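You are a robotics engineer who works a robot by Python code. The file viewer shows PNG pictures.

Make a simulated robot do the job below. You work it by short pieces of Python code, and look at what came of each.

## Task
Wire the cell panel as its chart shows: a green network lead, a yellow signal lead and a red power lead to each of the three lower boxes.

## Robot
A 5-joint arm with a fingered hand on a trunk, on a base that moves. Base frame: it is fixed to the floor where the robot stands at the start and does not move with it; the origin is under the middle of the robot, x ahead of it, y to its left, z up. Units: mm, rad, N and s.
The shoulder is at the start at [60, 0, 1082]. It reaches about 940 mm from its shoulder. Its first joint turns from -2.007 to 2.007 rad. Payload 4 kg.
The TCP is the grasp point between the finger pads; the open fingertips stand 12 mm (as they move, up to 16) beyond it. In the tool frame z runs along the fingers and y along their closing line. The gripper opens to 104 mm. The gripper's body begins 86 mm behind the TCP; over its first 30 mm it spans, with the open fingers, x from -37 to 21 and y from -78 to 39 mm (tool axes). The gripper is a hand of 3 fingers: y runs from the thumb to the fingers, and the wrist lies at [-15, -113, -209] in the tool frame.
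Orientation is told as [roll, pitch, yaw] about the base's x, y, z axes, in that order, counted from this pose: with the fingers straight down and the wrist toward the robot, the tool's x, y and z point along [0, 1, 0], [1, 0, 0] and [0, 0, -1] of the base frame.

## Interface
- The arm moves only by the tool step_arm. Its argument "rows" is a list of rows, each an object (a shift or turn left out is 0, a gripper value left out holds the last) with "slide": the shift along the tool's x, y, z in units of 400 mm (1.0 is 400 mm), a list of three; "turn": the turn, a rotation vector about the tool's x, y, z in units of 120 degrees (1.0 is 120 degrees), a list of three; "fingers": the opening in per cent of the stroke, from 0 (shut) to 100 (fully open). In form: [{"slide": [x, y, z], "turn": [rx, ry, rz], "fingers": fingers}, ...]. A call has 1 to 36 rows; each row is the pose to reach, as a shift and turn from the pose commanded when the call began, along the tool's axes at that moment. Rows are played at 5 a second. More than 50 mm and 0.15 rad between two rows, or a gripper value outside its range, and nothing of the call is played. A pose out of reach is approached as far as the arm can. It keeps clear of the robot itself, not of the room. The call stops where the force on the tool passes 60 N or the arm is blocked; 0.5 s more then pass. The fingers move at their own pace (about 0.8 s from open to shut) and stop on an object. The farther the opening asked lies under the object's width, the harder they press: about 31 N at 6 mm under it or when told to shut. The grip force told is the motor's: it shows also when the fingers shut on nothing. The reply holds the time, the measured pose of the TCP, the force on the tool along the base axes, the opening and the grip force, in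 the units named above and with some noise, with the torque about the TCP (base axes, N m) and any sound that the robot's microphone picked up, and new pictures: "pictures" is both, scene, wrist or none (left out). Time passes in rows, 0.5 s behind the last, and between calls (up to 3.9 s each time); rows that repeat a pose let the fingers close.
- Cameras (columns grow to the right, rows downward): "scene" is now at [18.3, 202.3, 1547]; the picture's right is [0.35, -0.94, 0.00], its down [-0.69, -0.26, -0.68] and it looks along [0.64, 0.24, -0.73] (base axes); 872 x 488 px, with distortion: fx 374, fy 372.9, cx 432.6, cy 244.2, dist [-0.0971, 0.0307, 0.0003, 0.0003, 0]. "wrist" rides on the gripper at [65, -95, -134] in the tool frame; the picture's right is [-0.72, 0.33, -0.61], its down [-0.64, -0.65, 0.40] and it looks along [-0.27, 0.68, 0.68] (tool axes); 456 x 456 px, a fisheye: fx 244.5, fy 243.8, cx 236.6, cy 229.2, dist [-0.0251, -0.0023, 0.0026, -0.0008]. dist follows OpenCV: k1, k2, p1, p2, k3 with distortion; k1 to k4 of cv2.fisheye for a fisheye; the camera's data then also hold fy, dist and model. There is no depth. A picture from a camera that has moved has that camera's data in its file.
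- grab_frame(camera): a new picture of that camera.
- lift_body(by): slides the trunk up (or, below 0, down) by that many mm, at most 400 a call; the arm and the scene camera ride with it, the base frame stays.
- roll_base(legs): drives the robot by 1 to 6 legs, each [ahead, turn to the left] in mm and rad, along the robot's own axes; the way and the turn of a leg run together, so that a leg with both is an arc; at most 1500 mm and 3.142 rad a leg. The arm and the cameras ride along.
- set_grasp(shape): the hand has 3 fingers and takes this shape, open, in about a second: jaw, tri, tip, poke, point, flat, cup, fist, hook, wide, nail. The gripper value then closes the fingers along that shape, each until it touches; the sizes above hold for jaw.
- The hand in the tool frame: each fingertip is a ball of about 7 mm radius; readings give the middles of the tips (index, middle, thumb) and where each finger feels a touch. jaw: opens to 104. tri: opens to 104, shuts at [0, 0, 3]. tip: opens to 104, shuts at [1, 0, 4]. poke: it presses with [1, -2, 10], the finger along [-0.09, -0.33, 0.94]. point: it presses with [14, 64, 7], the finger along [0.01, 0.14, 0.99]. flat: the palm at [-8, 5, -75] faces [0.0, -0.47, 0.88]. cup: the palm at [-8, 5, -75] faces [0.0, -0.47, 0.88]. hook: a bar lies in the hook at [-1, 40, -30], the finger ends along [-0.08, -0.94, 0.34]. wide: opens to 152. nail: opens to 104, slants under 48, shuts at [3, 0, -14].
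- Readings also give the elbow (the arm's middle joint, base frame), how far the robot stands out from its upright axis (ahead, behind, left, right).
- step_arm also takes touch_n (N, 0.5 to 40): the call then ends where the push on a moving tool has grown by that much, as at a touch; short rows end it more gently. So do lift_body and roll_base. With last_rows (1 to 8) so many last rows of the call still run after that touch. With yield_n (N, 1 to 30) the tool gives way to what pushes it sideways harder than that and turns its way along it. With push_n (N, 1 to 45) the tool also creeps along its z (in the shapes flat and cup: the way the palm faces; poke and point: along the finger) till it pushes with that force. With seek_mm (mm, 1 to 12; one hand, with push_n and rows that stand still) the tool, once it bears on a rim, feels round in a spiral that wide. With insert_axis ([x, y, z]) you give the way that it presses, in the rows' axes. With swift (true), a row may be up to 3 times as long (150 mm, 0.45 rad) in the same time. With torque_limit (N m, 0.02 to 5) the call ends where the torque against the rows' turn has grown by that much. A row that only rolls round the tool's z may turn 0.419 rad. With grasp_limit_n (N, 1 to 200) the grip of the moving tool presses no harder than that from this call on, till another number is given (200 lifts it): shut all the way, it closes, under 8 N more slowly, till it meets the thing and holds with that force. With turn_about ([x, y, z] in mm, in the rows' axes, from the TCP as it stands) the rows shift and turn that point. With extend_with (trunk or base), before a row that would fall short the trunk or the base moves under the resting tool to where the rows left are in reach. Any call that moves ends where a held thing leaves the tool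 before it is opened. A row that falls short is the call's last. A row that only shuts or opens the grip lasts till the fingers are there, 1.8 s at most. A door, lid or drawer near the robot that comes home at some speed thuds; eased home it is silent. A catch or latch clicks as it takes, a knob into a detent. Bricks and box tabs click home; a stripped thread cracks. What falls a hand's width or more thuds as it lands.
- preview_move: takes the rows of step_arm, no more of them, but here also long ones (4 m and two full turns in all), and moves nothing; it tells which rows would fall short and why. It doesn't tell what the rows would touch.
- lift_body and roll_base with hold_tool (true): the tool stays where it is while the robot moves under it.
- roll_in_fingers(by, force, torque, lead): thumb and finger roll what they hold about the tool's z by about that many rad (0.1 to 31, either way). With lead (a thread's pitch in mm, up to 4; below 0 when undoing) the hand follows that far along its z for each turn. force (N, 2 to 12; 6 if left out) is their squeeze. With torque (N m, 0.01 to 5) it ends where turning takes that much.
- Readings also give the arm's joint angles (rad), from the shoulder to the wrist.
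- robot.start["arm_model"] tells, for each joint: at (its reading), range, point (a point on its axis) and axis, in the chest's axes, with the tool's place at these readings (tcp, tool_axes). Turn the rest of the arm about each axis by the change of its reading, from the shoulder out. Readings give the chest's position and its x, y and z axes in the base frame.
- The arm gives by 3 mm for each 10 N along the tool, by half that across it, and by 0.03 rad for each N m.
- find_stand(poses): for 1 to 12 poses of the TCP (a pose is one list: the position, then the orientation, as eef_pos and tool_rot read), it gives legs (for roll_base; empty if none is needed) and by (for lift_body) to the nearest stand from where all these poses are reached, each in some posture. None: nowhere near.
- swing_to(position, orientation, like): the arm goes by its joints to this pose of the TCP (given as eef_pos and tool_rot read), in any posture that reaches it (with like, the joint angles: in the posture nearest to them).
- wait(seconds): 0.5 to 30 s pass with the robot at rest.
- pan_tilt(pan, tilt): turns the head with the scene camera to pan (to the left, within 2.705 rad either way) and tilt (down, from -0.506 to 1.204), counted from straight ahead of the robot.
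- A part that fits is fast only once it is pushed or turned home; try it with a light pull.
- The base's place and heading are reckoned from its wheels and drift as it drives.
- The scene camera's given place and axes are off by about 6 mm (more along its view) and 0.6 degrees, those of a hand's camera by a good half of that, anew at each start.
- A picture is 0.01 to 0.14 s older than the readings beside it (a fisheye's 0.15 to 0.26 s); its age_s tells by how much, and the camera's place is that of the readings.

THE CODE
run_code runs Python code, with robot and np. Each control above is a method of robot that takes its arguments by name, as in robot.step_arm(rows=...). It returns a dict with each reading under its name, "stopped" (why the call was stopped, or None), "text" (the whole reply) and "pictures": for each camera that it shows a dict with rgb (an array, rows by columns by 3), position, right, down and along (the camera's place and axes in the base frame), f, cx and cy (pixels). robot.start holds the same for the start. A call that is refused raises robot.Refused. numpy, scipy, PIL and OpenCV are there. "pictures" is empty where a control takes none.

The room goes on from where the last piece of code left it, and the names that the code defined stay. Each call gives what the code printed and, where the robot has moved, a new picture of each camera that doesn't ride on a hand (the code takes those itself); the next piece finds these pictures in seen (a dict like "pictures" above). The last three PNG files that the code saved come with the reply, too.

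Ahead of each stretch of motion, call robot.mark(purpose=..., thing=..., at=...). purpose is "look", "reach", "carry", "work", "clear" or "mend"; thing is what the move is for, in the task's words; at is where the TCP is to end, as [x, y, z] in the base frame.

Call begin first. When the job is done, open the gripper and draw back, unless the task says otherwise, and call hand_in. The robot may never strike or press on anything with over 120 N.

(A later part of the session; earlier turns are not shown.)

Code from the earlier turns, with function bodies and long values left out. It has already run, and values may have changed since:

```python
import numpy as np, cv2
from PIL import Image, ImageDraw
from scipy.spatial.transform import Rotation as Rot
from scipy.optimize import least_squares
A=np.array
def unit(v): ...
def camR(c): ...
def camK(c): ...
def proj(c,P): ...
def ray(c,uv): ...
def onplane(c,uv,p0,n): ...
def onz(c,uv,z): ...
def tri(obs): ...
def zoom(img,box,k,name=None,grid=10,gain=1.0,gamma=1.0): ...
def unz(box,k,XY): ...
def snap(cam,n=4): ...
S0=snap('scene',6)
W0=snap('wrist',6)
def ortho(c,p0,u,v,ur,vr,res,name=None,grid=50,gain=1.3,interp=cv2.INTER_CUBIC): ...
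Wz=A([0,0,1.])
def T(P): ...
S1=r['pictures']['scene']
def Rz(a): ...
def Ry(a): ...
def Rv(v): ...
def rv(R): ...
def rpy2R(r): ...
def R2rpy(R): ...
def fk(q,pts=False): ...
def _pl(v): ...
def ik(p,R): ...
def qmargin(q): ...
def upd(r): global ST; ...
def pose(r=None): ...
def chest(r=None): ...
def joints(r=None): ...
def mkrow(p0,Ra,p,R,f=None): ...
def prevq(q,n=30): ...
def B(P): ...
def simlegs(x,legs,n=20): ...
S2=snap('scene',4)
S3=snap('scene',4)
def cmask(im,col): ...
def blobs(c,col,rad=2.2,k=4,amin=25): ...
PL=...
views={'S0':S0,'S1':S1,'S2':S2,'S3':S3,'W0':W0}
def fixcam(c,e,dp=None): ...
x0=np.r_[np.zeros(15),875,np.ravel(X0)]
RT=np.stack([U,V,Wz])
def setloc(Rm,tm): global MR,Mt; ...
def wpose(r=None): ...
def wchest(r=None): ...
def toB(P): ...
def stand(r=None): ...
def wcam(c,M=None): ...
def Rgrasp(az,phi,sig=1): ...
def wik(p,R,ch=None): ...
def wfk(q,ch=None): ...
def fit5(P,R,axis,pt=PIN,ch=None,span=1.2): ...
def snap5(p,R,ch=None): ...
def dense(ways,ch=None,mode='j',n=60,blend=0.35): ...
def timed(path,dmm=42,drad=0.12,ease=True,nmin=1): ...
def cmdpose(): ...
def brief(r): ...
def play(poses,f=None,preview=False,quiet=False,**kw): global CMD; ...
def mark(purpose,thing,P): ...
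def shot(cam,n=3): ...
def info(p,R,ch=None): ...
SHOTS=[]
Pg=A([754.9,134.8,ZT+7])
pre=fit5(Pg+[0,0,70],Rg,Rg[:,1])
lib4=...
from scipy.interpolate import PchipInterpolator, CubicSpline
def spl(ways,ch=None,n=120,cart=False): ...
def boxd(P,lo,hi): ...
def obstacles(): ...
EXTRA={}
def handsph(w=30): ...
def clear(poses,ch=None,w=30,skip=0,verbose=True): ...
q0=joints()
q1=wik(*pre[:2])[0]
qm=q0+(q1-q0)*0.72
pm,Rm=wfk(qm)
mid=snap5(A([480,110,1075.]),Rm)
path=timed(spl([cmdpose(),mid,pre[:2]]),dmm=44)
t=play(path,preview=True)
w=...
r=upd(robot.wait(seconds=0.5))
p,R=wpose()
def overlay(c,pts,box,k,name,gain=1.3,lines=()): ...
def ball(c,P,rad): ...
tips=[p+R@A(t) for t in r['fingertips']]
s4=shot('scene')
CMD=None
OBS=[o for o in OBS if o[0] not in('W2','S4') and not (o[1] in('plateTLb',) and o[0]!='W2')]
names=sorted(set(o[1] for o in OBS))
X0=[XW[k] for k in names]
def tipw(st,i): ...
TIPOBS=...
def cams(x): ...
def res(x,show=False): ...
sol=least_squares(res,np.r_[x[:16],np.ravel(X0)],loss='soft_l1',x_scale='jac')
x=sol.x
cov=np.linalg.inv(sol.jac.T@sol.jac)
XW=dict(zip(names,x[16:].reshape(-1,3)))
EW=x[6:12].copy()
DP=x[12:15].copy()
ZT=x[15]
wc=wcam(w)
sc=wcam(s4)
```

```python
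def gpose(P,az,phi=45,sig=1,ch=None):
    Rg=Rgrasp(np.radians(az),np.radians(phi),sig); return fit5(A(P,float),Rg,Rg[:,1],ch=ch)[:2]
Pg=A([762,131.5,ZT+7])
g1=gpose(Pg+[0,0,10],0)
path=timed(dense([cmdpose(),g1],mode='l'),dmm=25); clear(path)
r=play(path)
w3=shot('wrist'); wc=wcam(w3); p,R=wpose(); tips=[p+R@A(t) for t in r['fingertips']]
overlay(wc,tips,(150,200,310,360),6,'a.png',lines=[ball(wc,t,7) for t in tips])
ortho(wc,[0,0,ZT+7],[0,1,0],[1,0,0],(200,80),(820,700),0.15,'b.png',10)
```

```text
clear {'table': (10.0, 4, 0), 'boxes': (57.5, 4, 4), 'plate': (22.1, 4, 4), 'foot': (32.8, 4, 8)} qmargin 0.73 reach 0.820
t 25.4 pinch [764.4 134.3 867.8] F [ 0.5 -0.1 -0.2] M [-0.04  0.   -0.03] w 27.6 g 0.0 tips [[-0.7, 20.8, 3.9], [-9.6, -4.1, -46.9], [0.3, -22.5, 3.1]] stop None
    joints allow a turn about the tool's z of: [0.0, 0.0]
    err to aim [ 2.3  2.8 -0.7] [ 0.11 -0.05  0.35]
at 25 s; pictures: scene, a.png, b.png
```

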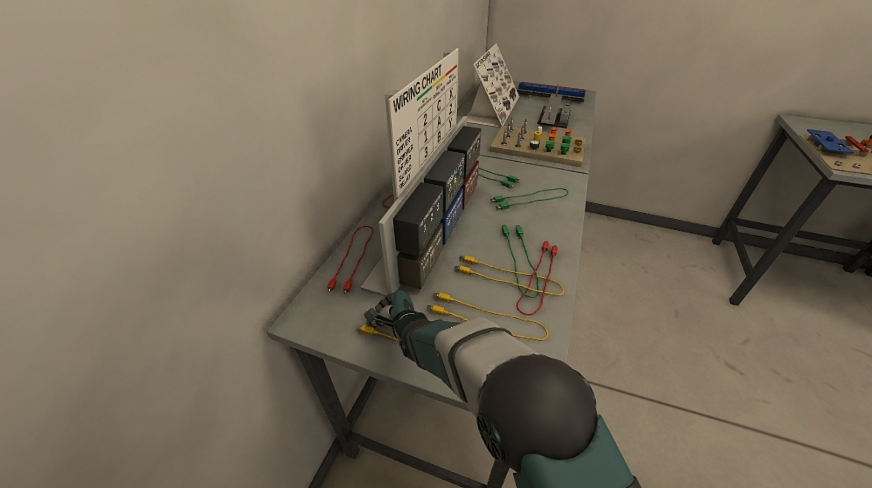

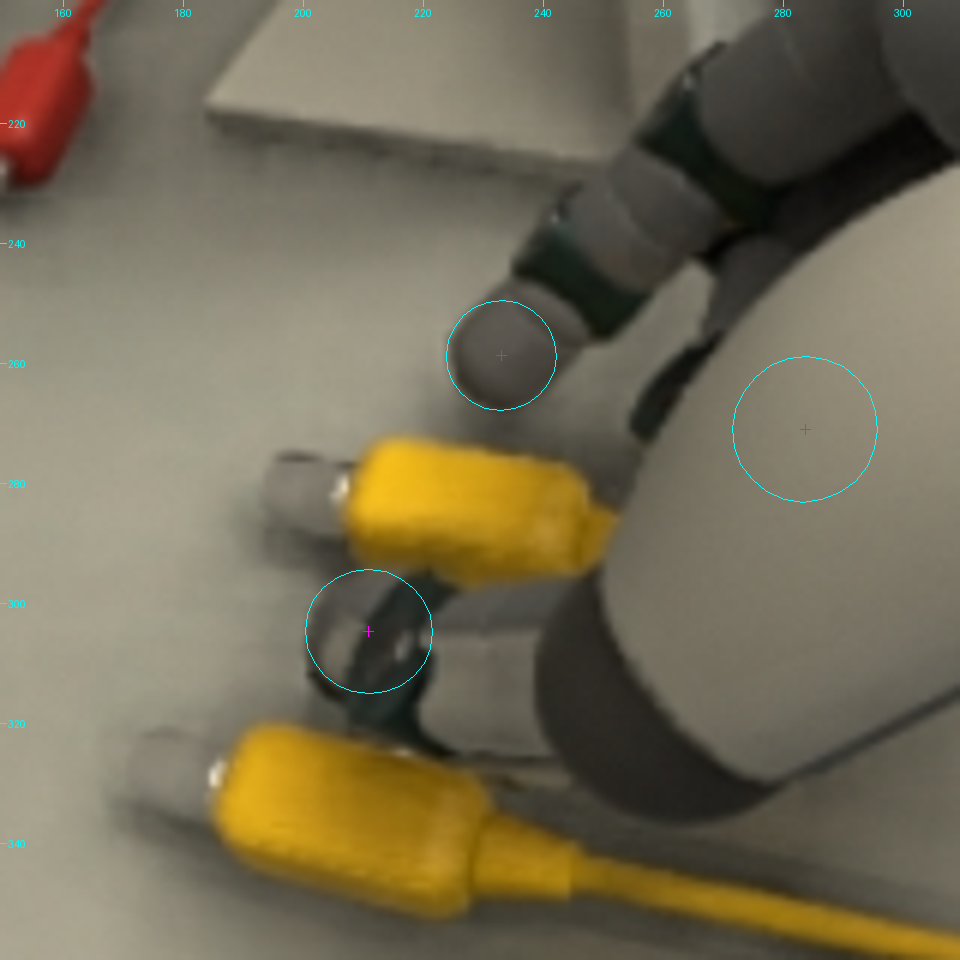

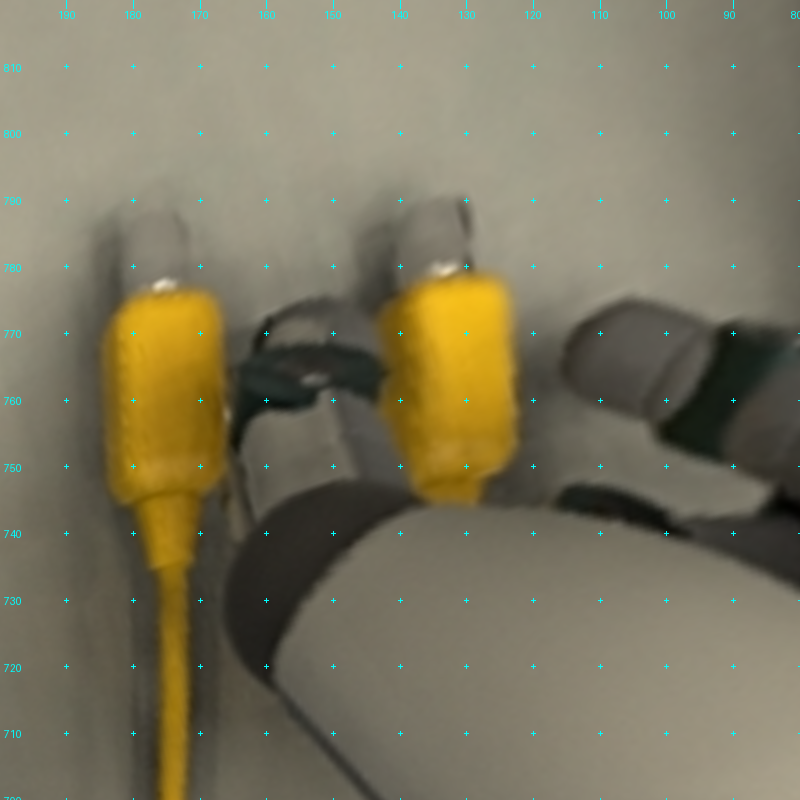

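```python
def rel(d,n=1,ch=None):
    p,R=cmdpose(); return [snap5(p+A(d,float)*t,R) for t in np.linspace(0,1,n+1)[1:]]
p,R=cmdpose()
poses=[(p+A(d,float),R) for d in ([-1.5,0,-2],[-3,0,-4],[-3,0,-6],[-3,0,-8],[-3,0,-10],[-3,0,-12],[-3,0,-14],[-3,0,-16])]
r=play(poses,touch_n=2.0)
print(r['text'])
w4=shot('wrist'); wc=wcam(w4); p,R=wpose(); tips=[p+R@A(t) for t in r['fingertips']]
overlay(wc,tips,(150,200,310,360),6,'a.png',lines=[ball(wc,t,7) for t in tips])
print(tips)
```

```text
t 27.3 pinch [760.1 134.4 859.3] F [-0.2 -0.6  1.1] M [0.04 0.02 0.  ] w 28.5 g 0.1 tips [[-0.7, 20.8, 3.9], [-9.6, -4.1, -46.9], [0.6, -22.6, 4.1]] stop stopped in row 7: the force on the tool changed by as much as was asked; the commanded pose now lies on the row's line, as far along as the tool got
    touch: [-, -, [-5.1, -23.7, 11.7]]
    joints allow a turn about the tool's z of: [0.0, 0.0]
    stopped in row 7: the force on the tool changed by as much as was asked; the commanded pose now lies on the row's line, as far along as the tool got
    err to aim [1.1 2.9 6.8] [-0.    0.06  0.12]
clock: 27.3
eef_pos: [417.6, 638.5, 861.3]
tool_rot: [0.832, 0.0, -0.745]
force: [0.3, -0.5, 1.1]
moment: [0.01, 0.04, 0.0]
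grip_width: 28.5
grasp_force: 0.1
shape: tip
fingertips: [[-0.7, 20.8, 3.9], [-9.6, -4.1, -46.9], [0.6, -22.6, 4.1]]
touch: [-, -, [-5.1, -23.7, 11.7]]
joint angles: [-1.225, 0.99, 0.0, 1.447, 0.0, -0.3, 1.072]
elbow: [-35.8, 581.2, 1236.0]
joints allow a turn about the tool's z of: [0.0, 0.0]
trunk travel left (down, up): [-595.0, 395.0]
robot x, y, heading: [-363.0, 632.2, -1.193]
stands out: [353.0, 286.0, 751.0, 326.0]
chest position: [-363.3, 633.0, 1080.7]
chest axes: [[0.3678, -0.9299, 0.0], [0.9299, 0.3678, -0.0001], [0.0001, 0.0, 1.0]]
head pan, tilt: [0.798, 0.719]
stopped in row 7: the force on the tool changed by as much as was asked; the commanded pose now lies on the row's line, as far along as the tool got
[array([759.639, 113.638, 858.156]), array([716.038, 138.446, 885.785]), array([760.571, 157.04 , 858.983])]
at 27 s; pictures: scene, a.png
```

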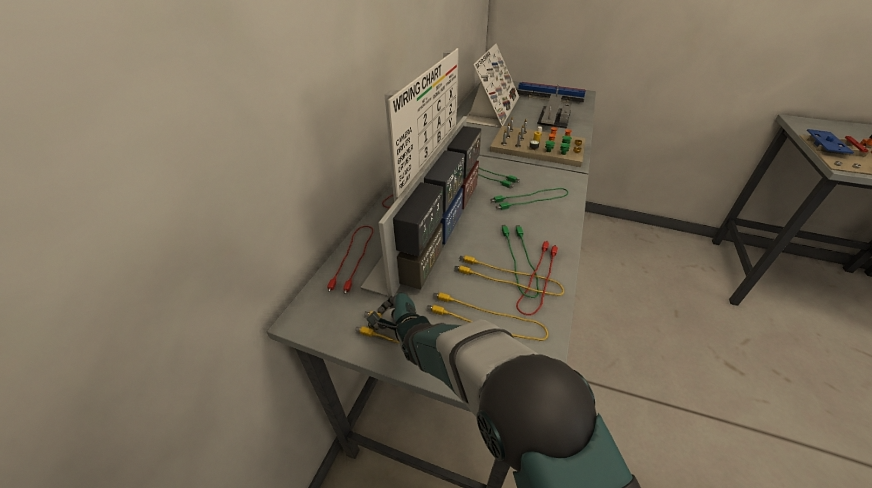

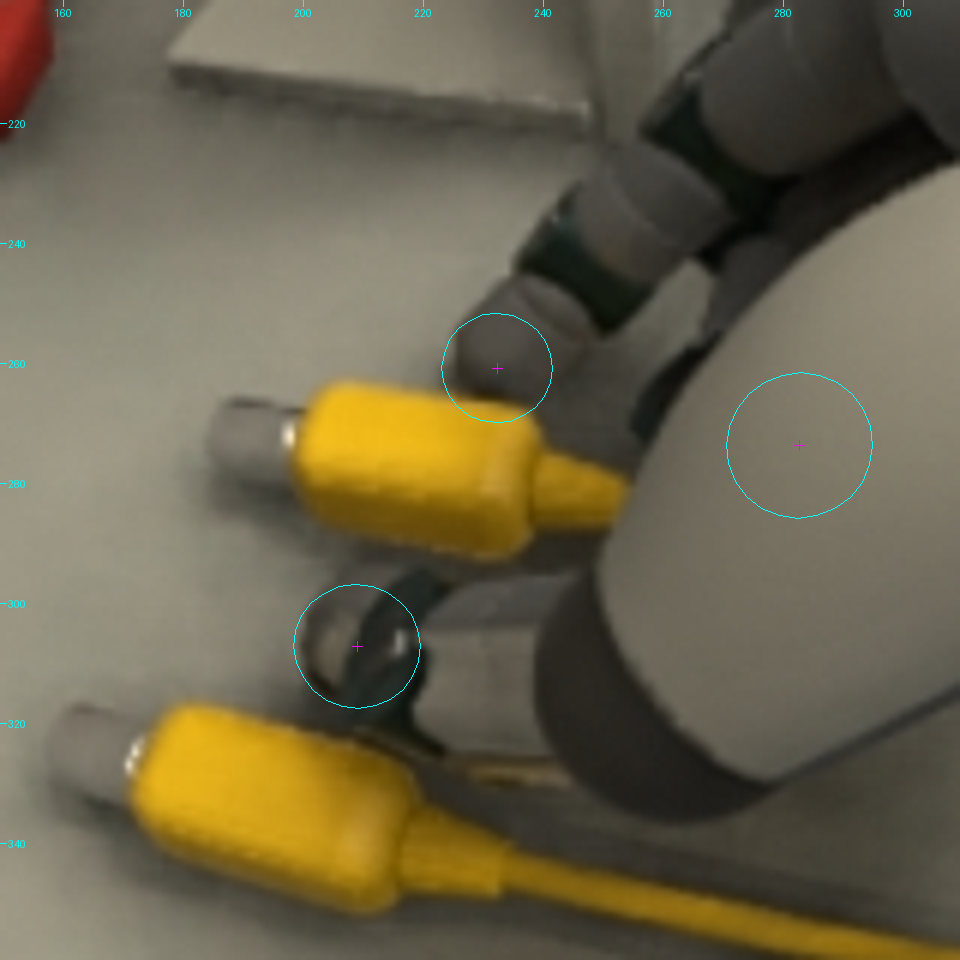

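```python
ms=[]
for c_,st in ((W0,robot.start),(w,w['st']),(w3,w3['st']),(w4,w4['st'])):
    p,R=pose(st); ms.append((R.T@(c_['position']-p),R.T@camR(c_))); print(ms[-1][0],rv(ms[-1][1]))
ZT=850.0
p,R=wpose()
r=play([(p+[0,0,0.5],R)]*3,f=0)
w5=shot('wrist'); wc=wcam(w5); p,R=wpose(); tips=[p+R@A(t) for t in r['fingertips']]
overlay(wc,tips,(150,200,310,360),6,'a.png',lines=[ball(wc,t,7) for t in tips])
p,R=pose(); print(R.T@(w5['position']-p),rv(R.T@camR(w5)))
```

```text
[  64.837  -94.2   -132.871] [-0.679  0.836  2.346]
[  63.465  -95.374 -134.175] [-0.676  0.837  2.346]
[  63.789  -95.655 -134.339] [-0.679  0.839  2.346]
[  64.09   -94.293 -135.165] [-0.677  0.84   2.346]
t 28.9 pinch [760.8 135.1 860.5] F [-0.6 -0.2  0.5] M [-0.01 -0.02  0.  ] w 13.1 g 14.1 tips [[0.1, 14.1, 4.3], [-8.7, -2.0, -53.9], [0.2, -11.5, 3.1]] stop None
    mean force: [0.12, 0.14, -0.21]
    touch: [[0.2, 9.5, 3.2], -, [0.5, -7.1, 2.5]]
    joints allow a turn about the tool's z of: [0.0, 0.0]
    err to aim [0.7 0.7 0.7] [0. 0. 0.]
[  63.455  -95.221 -134.822] [-0.674  0.837  2.348]
at 29 s; pictures: scene, a.png
```

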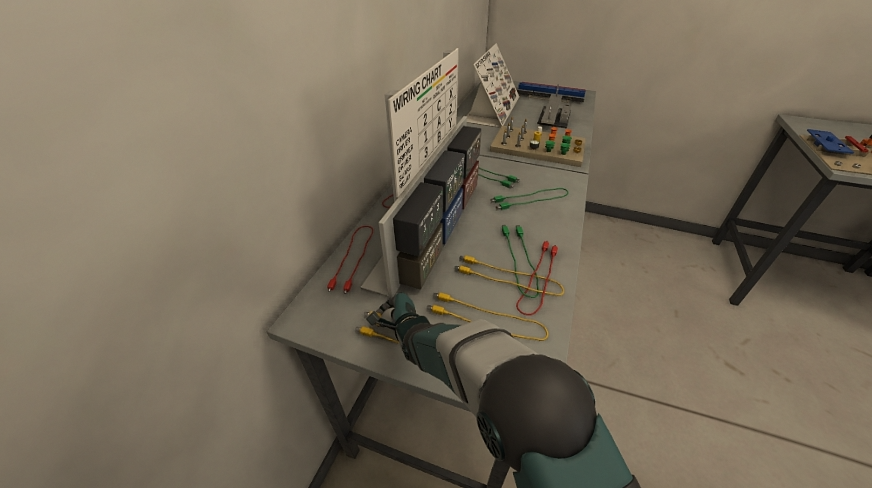

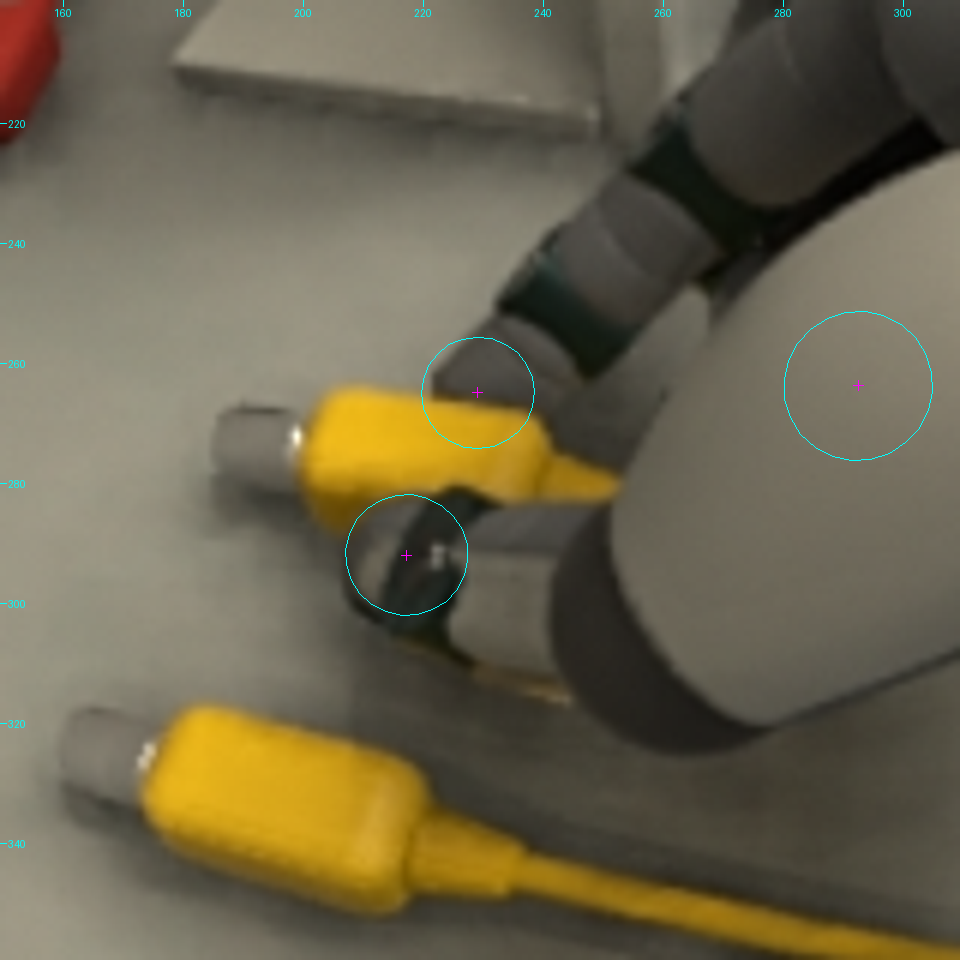

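```python
lib5=r'''
MC_t=A([64.3,-95.0,-134.2]); MC_R=Rv(A([-0.677,0.838,2.3465]))
def campose_tool(c):
    R=camR(c)@MC_R.T; R=Rot.from_matrix(R).as_matrix(); return c['position']-R@MC_t,R
def toolcam(c):
    """wrist picture as a camera in the tool frame"""
    d=dict(c); d['position']=MC_t.copy(); d['right'],d['down'],d['along']=MC_R.T
    return fixcam(d,EW)
def cpose(c=None):
    c=c or robot.grab_frame(camera='wrist')['pictures']['wrist']
    p,R=campose_tool(c); Rm,tm=c.get('M',(MR,Mt)); return Rm@p+tm,Rm@R
def colness(im,col):
    im=np.asarray(im,float); r,g,b=im[...,0],im[...,1],im[...,2]; s=r+g+b+20
    if col=='y': return (np.minimum(r,g*1.35)-b*1.25)/s/0.33
    if col=='g': return (g-np.maximum(r,b))/s/0.27
    if col=='r': return (r-1.1*np.maximum(g,b))/s/0.42
def contour(c,col,uv,rad,lev=0.5,k=4):
    x0,y0=[int(max(0,a-rad)) for a in uv]; sub=np.asarray(c['rgb'],np.float32)[y0:int(uv[1]+rad),x0:int(uv[0]+rad)]
    cn=colness(cv2.resize(sub,None,fx=k,fy=k,interpolation=cv2.INTER_CUBIC),col)
    cs,_=cv2.findContours((cn>lev).astype(np.uint8),cv2.RETR_LIST,cv2.CHAIN_APPROX_NONE)
    cs=[a[:,0] for a in cs if len(a)>25]
    if not cs: return np.zeros((0,2))
    P=np.concatenate(cs)[::3]; ok=(P[:,0]>0)&(P[:,1]>0)&(P[:,0]<cn.shape[1]-1)&(P[:,1]<cn.shape[0]-1)
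    return (P[ok]+.5)/k-.5+[x0,y0]
def ring(x,r,n=16): t=np.linspace(0,2*np.pi,n,endpoint=False); return np.stack([np.full(n,x),r*np.cos(t),r*np.sin(t)],1)
def rbox(L,Wd,H,rc,re):
    out=[]
    for sx in (-1,1):
        for dx,dr in ((0,re),(re*.3,re*.3),(re,0)):
            for sy in (-1,1):
                for sz in (-1,1):
                    for t in np.linspace(0,np.pi/2,4):
                        rr=max(rc-dr,0.0); out.append([sx*(L/2-dx),sy*(Wd/2-rc+rr*np.cos(t)),sz*(H/2-rc+rr*np.sin(t))])
    return A(out)
DIM={'y':dict(L=28,W=16.6,H=16,rc=4,re=2,bl=11,b0=4.5,b1=3,nl=12,nr=5),'r':dict(L=28,W=17,H=17,rc=5,re=2,bl=11,b0=4.5,b1=3,nl=12,nr=2.75),'g':dict(L=28,W=17,H=15,rc=1.5,re=1,bl=11,b0=4.5,b1=3,nl=12,nr=5)}
def parts(d):
    return [rbox(d['L'],d['W'],d['H'],d['rc'],d['re']),np.r_[ring(-d['L']/2,d['b0']),ring(-d['L']/2-d['bl'],d['b1'])]]
def nosepart(d): return np.r_[ring(d['L']/2,d['nr']),ring(d['L']/2+d['nl'],d['nr'])]
from scipy.spatial import ConvexHull
def hull2(uv): return uv[ConvexHull(uv).vertices]
def sdist(H,P):
    E=np.roll(H,-1,0)-H; L2_=(E**2).sum(1)+1e-12; D=P[:,None]-H[None]
    t=np.clip((D*E).sum(2)/L2_,0,1); d=np.linalg.norm(D-t[...,None]*E,axis=2).min(1)
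    ins=((E[:,0]*D[...,1]-E[:,1]*D[...,0])>=0).all(1); return np.where(ins,-d,d)
def plugres(c,C,P,R,d):
    return np.min([sdist(hull2(proj(c,P+a@R.T)),C) for a in parts(d)],0)
def pluglines(c,P,R,d):
    out=[]
    for a in parts(d)+[nosepart(d)]:
        X=P+a@R.T; v=ConvexHull(proj(c,X)).vertices; out.append(X[np.r_[v,v[0]]])
    return out
'''
open('lib5.py','w').write(lib5); exec(lib5)
# redo fingertip / wrist-offset check with camera-derived tool pose
tc=toolcam(w3); print(proj(tc,A(w3['st']['fingertips'])))
Wv=[wcam(c_) for c_ in (w,w3,w4,w5)]
Cs=[contour(c_,'y',proj(c_,A([759,175,858.])),48) for c_ in Wv]
keys=['L','W','H','rc','re','bl','b0','b1']
def f(x):
    d=dict(zip(keys,x[4:])); R=Rz(x[3]); r=[]
    for c_,C in zip(Wv,Cs): r+=list(plugres(c_,C,x[:3],R,d))
    r+=list((x[4:]-x0[4:])/A([3,1,2,2,1,3,2,2]))
    return A(r)
x0=np.r_[761,175,858,0,[DIM['y'][k] for k in keys]]
s_=least_squares(f,x0,loss='cauchy',f_scale=1.5,diff_step=None); s_=least_squares(f,s_.x,loss='cauchy',f_scale=0.4); print(s_.x)
d=dict(DIM['y']); d.update(zip(keys,s_.x[4:]))
I=Image.new('RGB',(1400,1400))
for i,(c_,C) in enumerate(zip(Wv,Cs)):
    uv=proj(c_,s_.x[:3]); box=(uv[0]-50,uv[1]-50,uv[0]+50,uv[1]+50)
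    J=overlay(c_,[],box,7,None,lines=pluglines(c_,s_.x[:3],Rz(s_.x[3]),d)); D=ImageDraw.Draw(J)
    for a in (C-np.round(box[:2])+.5)*7: D.point(tuple(a),fill=(255,0,0))
    I.paste(J,((i%2)*700,(i//2)*700))
I.save('a.png')
```

```text
[[233.792 259.628]
 [284.679 272.254]
 [211.789 305.883]]
[780.294 163.772 813.558   0.019  35.508  16.528  16.454  -0.848   1.982  41.172   7.268   0.183]
at 29 s; pictures: a.png
```

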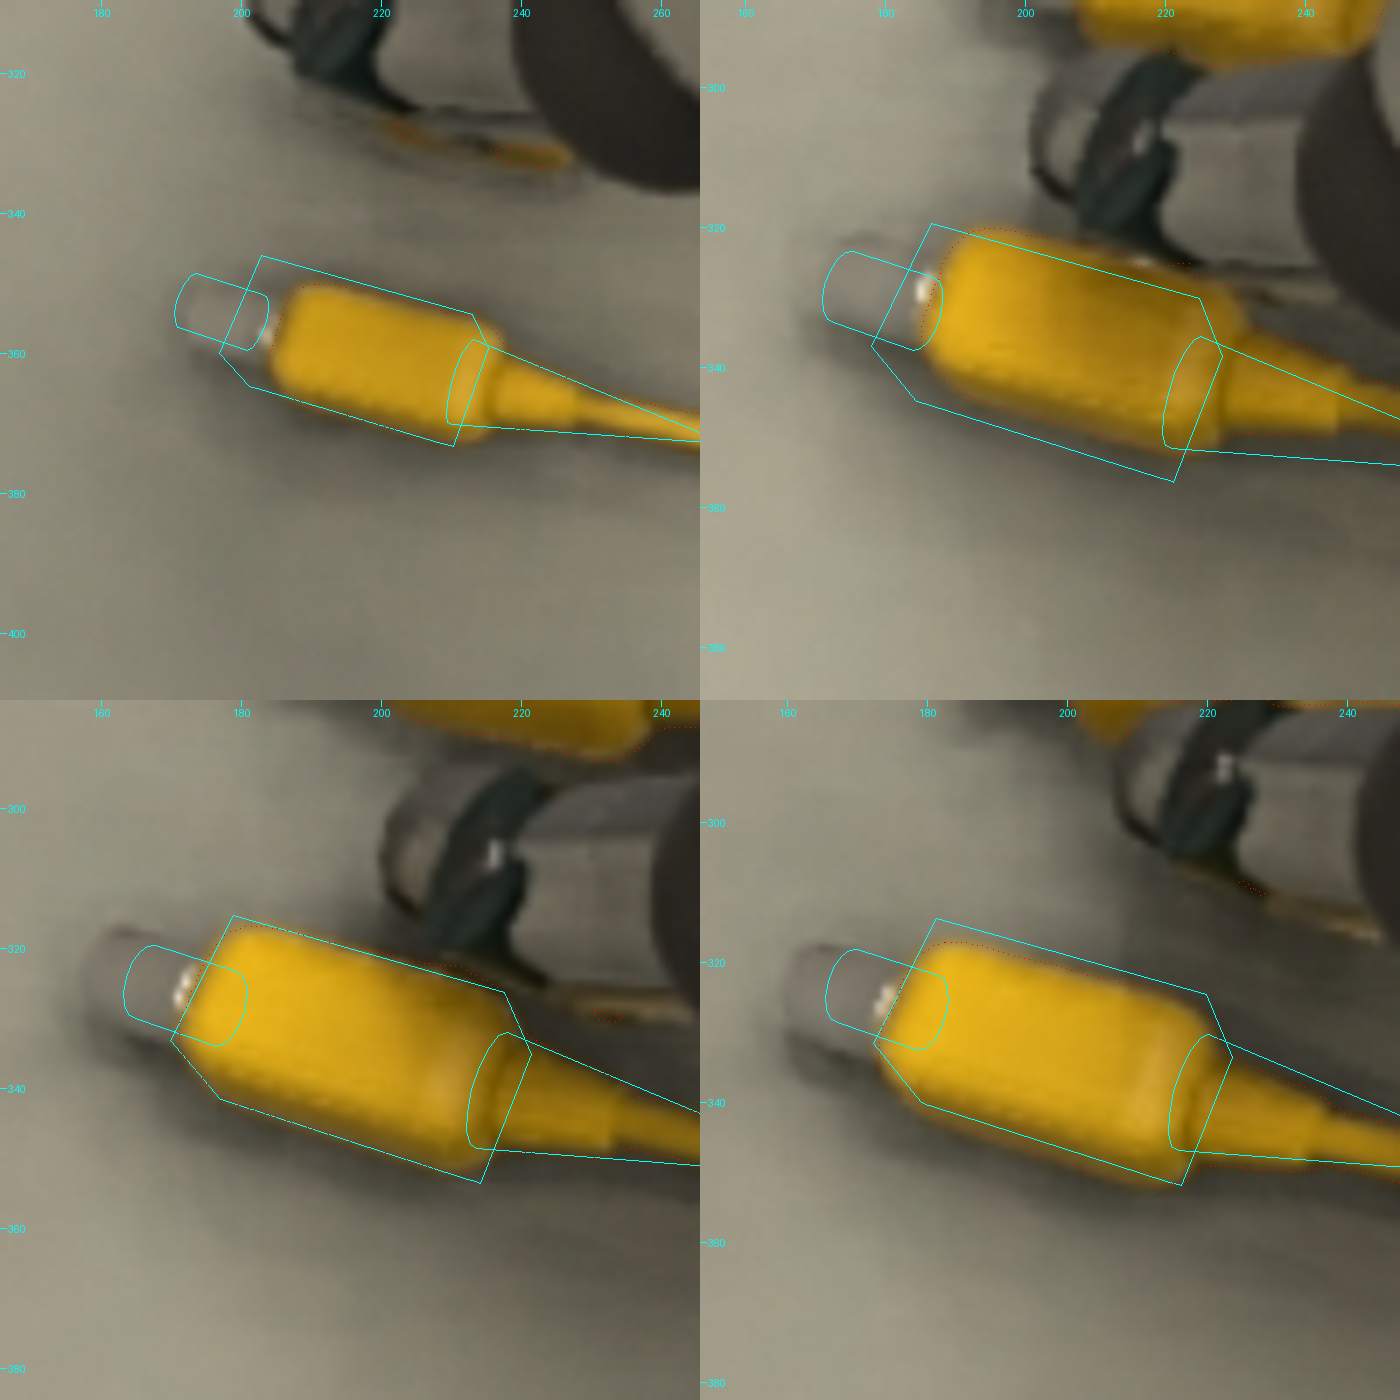

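```python
def fitlying(c,col,P0,az0,d=None,gates=(6,3,1.5),z=None):
    d=d or DIM[col]; z=ZT+d['H']/2 if z is None else z; x=A([P0[0],P0[1],az0],float)
    P=A([x[0],x[1],z]); uv=proj(c,P); rad=max(np.linalg.norm(proj(c,P+Rz(az0)@A([s*32,0,0]))-uv) for s in(-1,1))+12
    C=contour(c,col,uv,rad)
    for g in gates:
        e=plugres(c,C,A([x[0],x[1],z]),Rz(x[2]),d); K=C[np.abs(e)<g]
        s=least_squares(lambda y:plugres(c,K,A([y[0],y[1],z]),Rz(y[2]),d),x,loss='cauchy',f_scale=g/4,x_scale=[1,1,.05]); x=s.x
    return A([x[0],x[1],z]),x[2],K,np.abs(s.fun).mean()
fits=[fitlying(c_,'y',(761,175),0) for c_ in Wv]; print([(f_[0],f_[1],len(f_[2]),f_[3]) for f_ in fits])
keys=['L','W','H','rc','re','b0','b1']
def f(x):
    d=dict(DIM['y']); d.update(zip(keys,x[9:])); r=[]
    for i,(c_,C) in enumerate(zip(Wv,Cs)): r+=list(plugres(c_,C,A([x[2*i],x[2*i+1],ZT+d['H']/2]),Rz(x[8]),d))
    r+=list((x[9:]-x0[9:])/A([3,1,2,2,1,2,2]))
    return A(r)
Cs=[]
for c_,f_ in zip(Wv,fits):
    C=contour(c_,'y',proj(c_,f_[0]),48); Cs.append(C[np.abs(plugres(c_,C,f_[0],Rz(f_[1]),DIM['y']))<2.2])
x0=np.r_[np.ravel([f_[0][:2] for f_ in fits]),0,[DIM['y'][k] for k in keys]]
s_=least_squares(f,x0,loss='cauchy',f_scale=0.4,x_scale=[1]*8+[.05]+[1]*7); print(s_.x)
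d=dict(DIM['y']); d.update(zip(keys,s_.x[9:]))
I=Image.new('RGB',(1400,1400))
for i,(c_,C) in enumerate(zip(Wv,Cs)):
    P=A([s_.x[2*i],s_.x[2*i+1],ZT+d['H']/2]); uv=proj(c_,P); box=(uv[0]-50,uv[1]-50,uv[0]+50,uv[1]+50)
    J=overlay(c_,[],box,7,None,lines=pluglines(c_,P,Rz(s_.x[8]),d)); D=ImageDraw.Draw(J)
    for a in (C-np.round(box[:2])+.5)*7: D.point(tuple(a),fill=(255,0,0))
    I.paste(J,((i%2)*700,(i//2)*700))
I.save('a.png')
```

```text
[(array([761.587, 174.456, 858.   ]), np.float64(0.0355007489694316), 135, np.float64(0.47583945677334455)), (array([759.521, 174.807, 858.   ]), np.float64(0.03167474377247607), 149, np.float64(0.5390323218525048)), (array([760.953, 177.583, 858.   ]), np.float64(0.012728929298724042), 182, np.float64(0.6101429954574746)), (array([760.795, 179.426, 858.   ]), np.float64(-0.009860354781307715), 183, np.float64(0.7359438656921995))]
[761.672 174.447 759.71  175.295 761.049 178.05  760.939 179.713   0.03   30.069  16.351  16.291   5.476   4.478   5.362   3.033]
at 29 s; pictures: a.png
```

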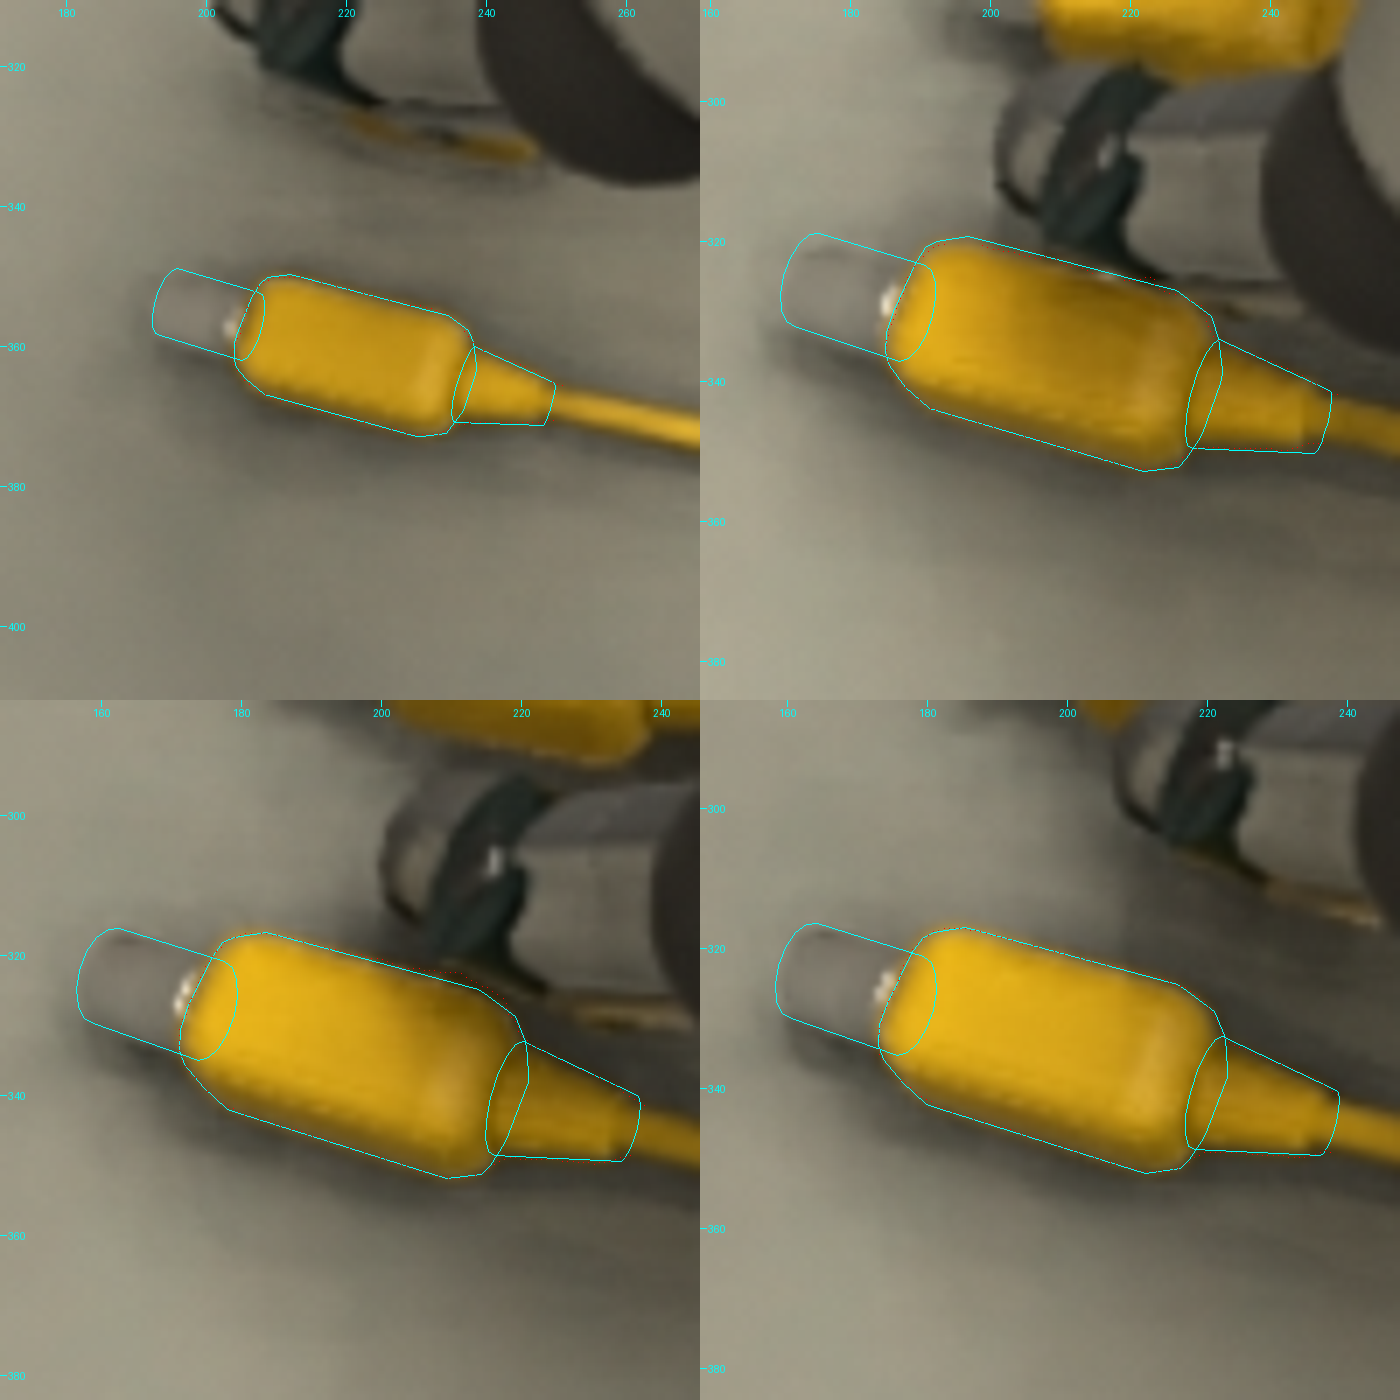

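```python
DIM['y'].update(L=30,W=16.3,H=16.3,rc=5.4,re=4.4,b0=5.2,b1=3.0,bl=10,nl=11.5,nr=4.9)
for c_,raw,uv in zip(Wv,(w,w3,w4,w5),(unz((120,20),4,(305,958)),unz((150,200),6,(205,116)),unz((150,200),6,(168,64)),unz((150,200),6,(172,65)))):
    pc,Rc=cpose(raw); pe,Re=wpose(raw['st']); pf,Rf=wfk(joints(raw['st']),wchest(raw['st']))
    print(onz(c_,uv,ZT+4).round(1),'cam',pc.round(1),'eef',pe.round(1),'fk',pf.round(1), np.degrees(rv(Rc@Re.T)).round(2))
def fitheld(c,col,P0,R0_,ymid,d=None,gates=(4,2,1.2),yaw=False):
    """plug pose in the tool frame; R0_ columns: axis, side, up"""
    d=d or DIM[col]; tc=toolcam(c); C=contour(tc,col,proj(tc,P0),50)
    def mk(x): return A([x[0],ymid,x[1]]),Rv([0,x[2],0])@R0_@Rz(x[3] if yaw else 0)
    x=A([P0[0],P0[2],0,0.])
    for g in gates:
        K=C[np.abs(plugres(tc,C,*mk(x),d))<g]
        s=least_squares(lambda y:np.r_[plugres(tc,K,*mk(y),d),y[3]/0.05],x,loss='cauchy',f_scale=g/4,x_scale=[1,1,.05,.05]); x=s.x
    return mk(x)+(K,np.abs(s.fun).mean())
def showheld(c,P,R,col,name,k=9,pts=(),K=None,lines=()):
    tc=toolcam(c); box=(160,225,280,335); I=overlay(tc,pts,box,k,None,lines=pluglines(tc,P,R,DIM[col])+list(lines))
    if K is not None:
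        D=ImageDraw.Draw(I)
        for a in (K-A(box[:2])+.5)*k: D.point(tuple(a),fill=(255,0,0))
    I.save(name)
p,R=cpose(w5)
P0=R.T@(A([763,p[1]-1.2,858.])-p); Rp=R.T@np.eye(3)
Ph,Rh,K,e=fitheld(w5,'y',P0,Rp,1.2); print(P0,Ph,e,'world',p+R@Ph,R@Rh[:,0])
showheld(w5,Ph,Rh,'y','a.png',K=K)
```

```text
[842.2  59.  854. ] cam [756.  136.4 940.3] eef [756.5 135.9 940.9] fk [757.  138.7 940.2] [-0.01  0.01  0.09]
[839.5  63.3 854. ] cam [760.7 134.8 869.5] eef [761.4 134.3 869.8] fk [762.2 136.6 868.1] [-0.05  0.08 -0.06]
[842.6  57.6 854. ] cam [756.3 133.5 861.9] eef [757.2 134.4 861.3] fk [757.1 136.2 860.5] [-0.06 -0.02 -0.07]
[843.3  59.6 854. ] cam [757.3 135.5 862.3] eef [757.9 135.1 862.5] fk [758.5 137.1 861.7] [ 0.05 -0.11  0.09]
[0.623 1.224 7.124] [1.785 1.2   5.577] 0.2736730734502747 world [762.635 134.351 859.9  ] [ 0.994  0.    -0.109]
at 29 s; pictures: a.png
```

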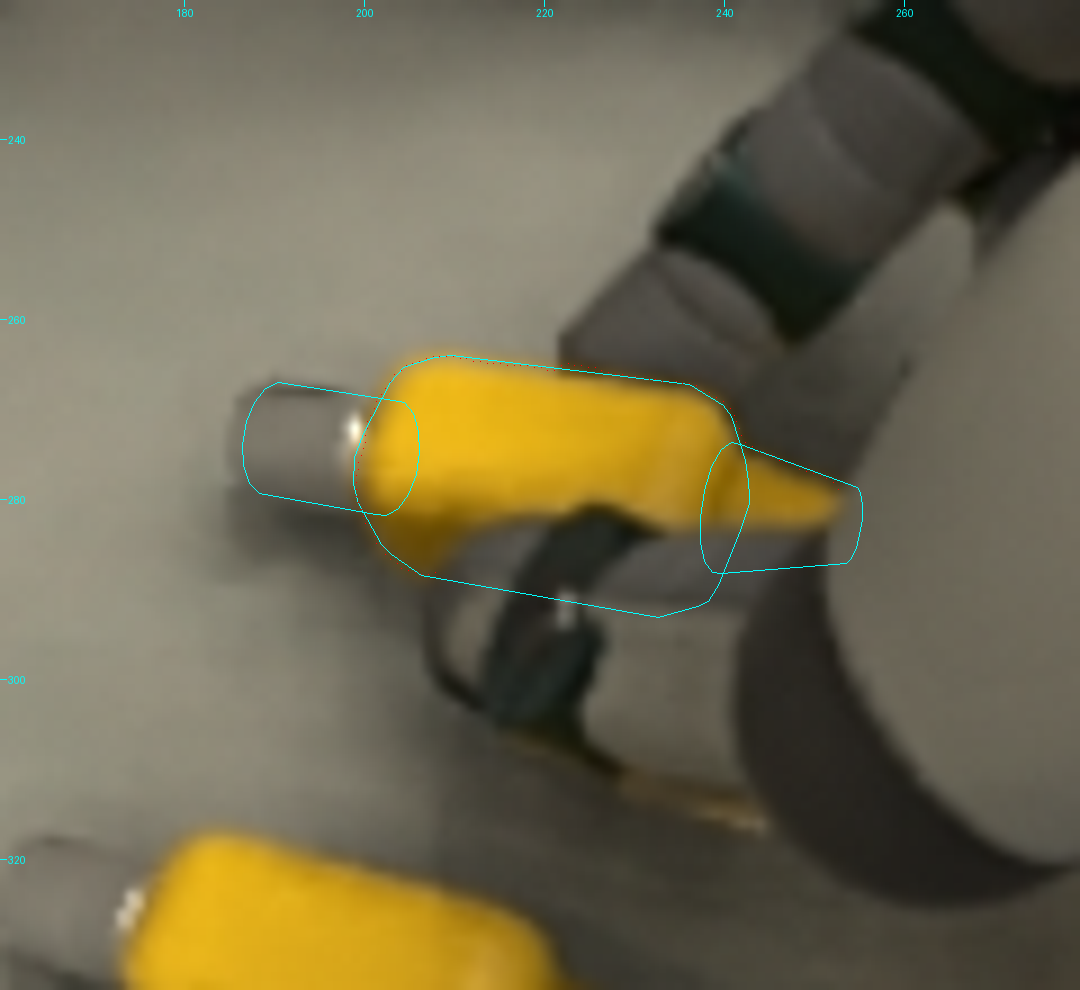

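```python
lib6=r'''
def shot(cam,n=4):
    g=lambda: robot.grab_frame(camera=cam)['pictures'][cam]
    cs=[g()]; 
    for i in range(12):
        cs.append(g())
        if i>=3 and np.abs(cv2.blur(cs[-1]['rgb'].astype(np.float32),(5,5))-cv2.blur(cs[-3]['rgb'].astype(np.float32),(5,5))).mean()<1.3: break
    cs=cs[-1:]+[g() for _ in range(n-1)]
    c=dict(cs[-1]); c['rgb']=np.mean([x['rgb'].astype(np.float32) for x in cs],0)
    for k in ['position','right','down','along']: c[k]=np.mean([x[k] for x in cs],0)
    c['st']={k:v for k,v in ST.items() if k!='pictures'}; c['M']=(MR.copy(),Mt.copy())
    SHOTS.append(c); return c
def touches(r=None):
    t=(r or ST).get('touch'); return t
def holdpose(nose,dirn=(1,0,0),ch=None,Rref=None):
    """tool pose that puts the held plug's nose tip at nose, pointing along dirn; returns p,R,roll"""
    d=DIM[HELD['col']]; nt=HELD['P']+HELD['R'][:,0]*(d['L']/2+d['nl'])
    ex=unit(dirn); ey=unit(np.cross(Wz,ex)); Rp=np.stack([ex,ey,np.cross(ex,ey)],1)
    if Rref is not None: Rp=Rref
    return fit5(A(nose,float),Rp@HELD['R'].T,ex,pt=nt,ch=ch,span=1.6)
def chat(x,z=None):
    return A([x[0],x[1],wchest()[0][2] if z is None else z]),Rz(x[2])
def baseclear(path):
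    P=A(path)[:,:2]; out={}
    for k,(lo,hi) in {'legL':([355,165],[405,220]),'legR':([355,-800],[405,-670]),'legLb':([880,165],[940,220]),'barL':([380,165],[900,220]),'barR':([380,-800],[900,-670]),'wall':([975,-3000],[1100,3000])}.items(): out[k]=round(float(boxd(P,lo,hi).min()-286))
    out['edge']=round(float(boxd(P,[326,-1900],[980,262]).min()))
    return out
def drive(legs,**kw):
    global CMD
    x0=stand(); want=simlegs(x0,legs)[-1]
    r=upd(robot.roll_base(legs=[[float(a),float(b)] for a,b in legs],**kw)); CMD=None
    brief(r); print('stand',stand(),'wanted',want); return r
SOCK={}
def setsock(u0=691.5,v0=-56.0,z0=894.5,pb=178.7,ps=42.6,dz=113.0,du=-0.7):
    for b,(lo,up) in enumerate((('cam','123'),('grip','ABC'),('guard','XYZ'))):
        for j,nm in enumerate(('NET','SIG','PWR')):
            v=v0-b*pb-(j-1)*ps
            SOCK[lo+nm]=A([u0+du*b,v,z0]); SOCK[up[j]]=A([u0+du*b,v,z0+dz])
setsock()
'''
open('lib6.py','w').write(lib6); exec(lib6)
w5=shot('wrist'); wc=wcam(w5); p,R=cpose(w5)
P,az,K,e=fitlying(wc,'y',(763,134),0,gates=(3,2,1.2)); print(P,np.degrees(az),e)
HELD=dict(col='y',P=R.T@(P-p),R=R.T@Rz(az)); print(HELD, ST.get('touch'))
showheld(w5,HELD['P'],HELD['R'],'y','a.png',K=K)
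x0=stand()
for s in (100,130,160,190,220):
    ch=chat(simlegs(x0,[[s,0]])[-1]); g=holdpose(SOCK['camSIG'],ch=ch)
    print(s,None if g is None else (np.degrees(g[2]).round(1),info(*g[:2],ch)))
```

```text
[763.44  133.145 858.15 ] 4.803402272384531 0.23907853462783699
{'col': 'y', 'P': array([1.028, 2.41 , 7.346]), 'R': array([[ 0.67 , -0.054,  0.741],
       [-0.08 , -0.997, -0.001],
       [ 0.738, -0.059, -0.672]])} [[0.2, 9.5, 3.2], None, [0.5, -7.1, 2.5]]
100 (np.float64(-9.0), 'q [-1.09  1.01  1.35 -0.34  0.96] err -0.000 reach 0.843 margin 0.87')
130 (np.float64(-3.1), 'q [-1.12  0.97  1.38 -0.25  1.03] err -0.000 reach 0.835 margin 0.83')
160 (np.float64(1.9), 'q [-1.16  0.94  1.41 -0.18  1.1 ] err -0.000 reach 0.828 margin 0.80')
190 (np.float64(6.2), 'q [-1.19  0.91  1.43 -0.12  1.16] err 0.000 reach 0.822 margin 0.76')
220 (np.float64(10.0), 'q [-1.23  0.89  1.45 -0.07  1.22] err 0.000 reach 0.817 margin 0.73')
at 29 s; pictures: a.png
```

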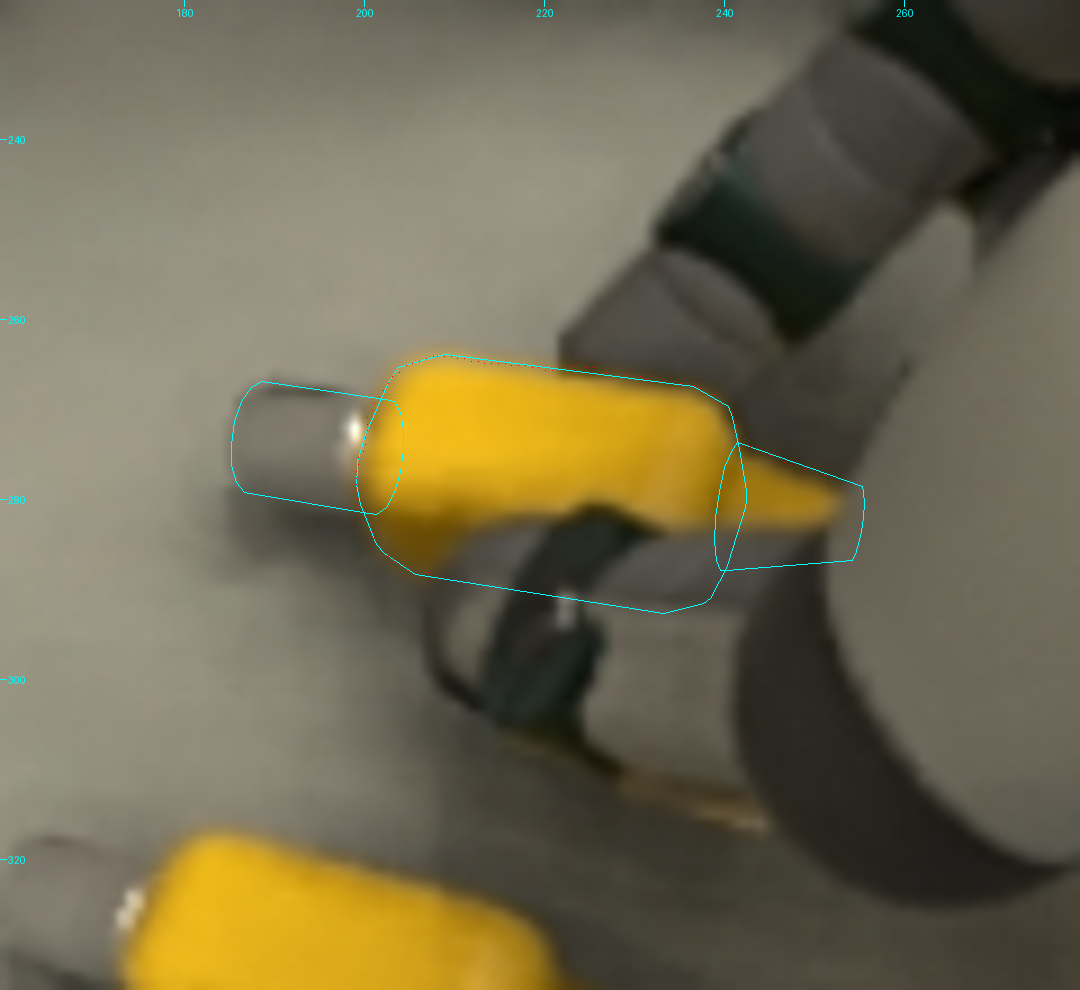

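```python
x0=stand(); x1=simlegs(x0,[[160,0]])[-1]; ch1=chat(x1); ch0=wchest()
def carryback(g,ch1,ch0=None):
    ch0=ch0 or wchest(); Rr=ch0[1]@ch1[1].T
    return ch0[0]+Rr@(g[0]-ch1[0]),Rr@g[1]
g=holdpose(SOCK['camSIG']+[-75,0,20],ch=ch1); g0=carryback(g,ch1)
p,R=cmdpose(); up=snap5(p+[-8,0,35],R)
path=timed(spl([(p,R),up,g0]),dmm=25); clear(path,w=17)
drv=[carryback(g,ch1,chat(xx)) for xx in simlegs(x0,[[160,0]],8)]; clear(drv,ch=ch1,w=17); print(baseclear(simlegs(x0,[[160,0]])))
mark('carry','yellow signal lead',SOCK['camSIG']-[30,0,0])
r=play(path)
r=drive([[160,0]])
w6=shot('wrist'); zoom(w6,(0,0,456,456),3,'a.png',50,gain=1.3)
showheld(w6,HELD['P'],HELD['R'],'y','b.png')
```

```text
clear {'table': (11.0, 0, 0), 'boxes': (47.0, 5, 2), 'plate': (31.2, 0, 8), 'foot': (36.5, 0, 8)} qmargin 0.73 reach 0.815
clear {'table': (56.2, 0, 1), 'boxes': (44.2, 2, 0)} qmargin 0.56 reach 0.732
{'legL': 108, 'legR': 960, 'legLb': 516, 'barL': 122, 'barR': 964, 'wall': 466, 'edge': 344}
t 30.9 pinch [656.6  92.4 916.2] F [ 0.3 -0.4 -0.3] M [ 0.01 -0.02 -0.04] w 13.1 g 14.6 tips [[0.1, 14.1, 4.3], [-7.2, -2.6, -57.7], [0.2, -11.5, 3.1]] stop None
    touch: [[0.5, 10.7, 2.9], -, [0.1, -6.0, 3.4]]
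    joints allow a turn about the tool's z of: [0.0, 0.0]
    err to aim [0.6 1.  0. ] [-0.15 -0.03  0.05]
t 32.4 pinch [587.9 -48.9 916.7] F [0.9 1.7 0.3] M [ 0.01 -0.01  0.  ] w 13.1 g 14.0 tips [[0.1, 14.1, 4.3], [-7.2, -2.6, -57.7], [0.5, -12.5, 2.5]] stop None
    touch: [[0.3, 9.4, 3.0], -, [0.9, -6.1, 3.9]]
stand [154.34  562.502  -2.015] wanted [153.719 559.174  -2.017]
at 32 s; pictures: scene, a.png, b.png
```

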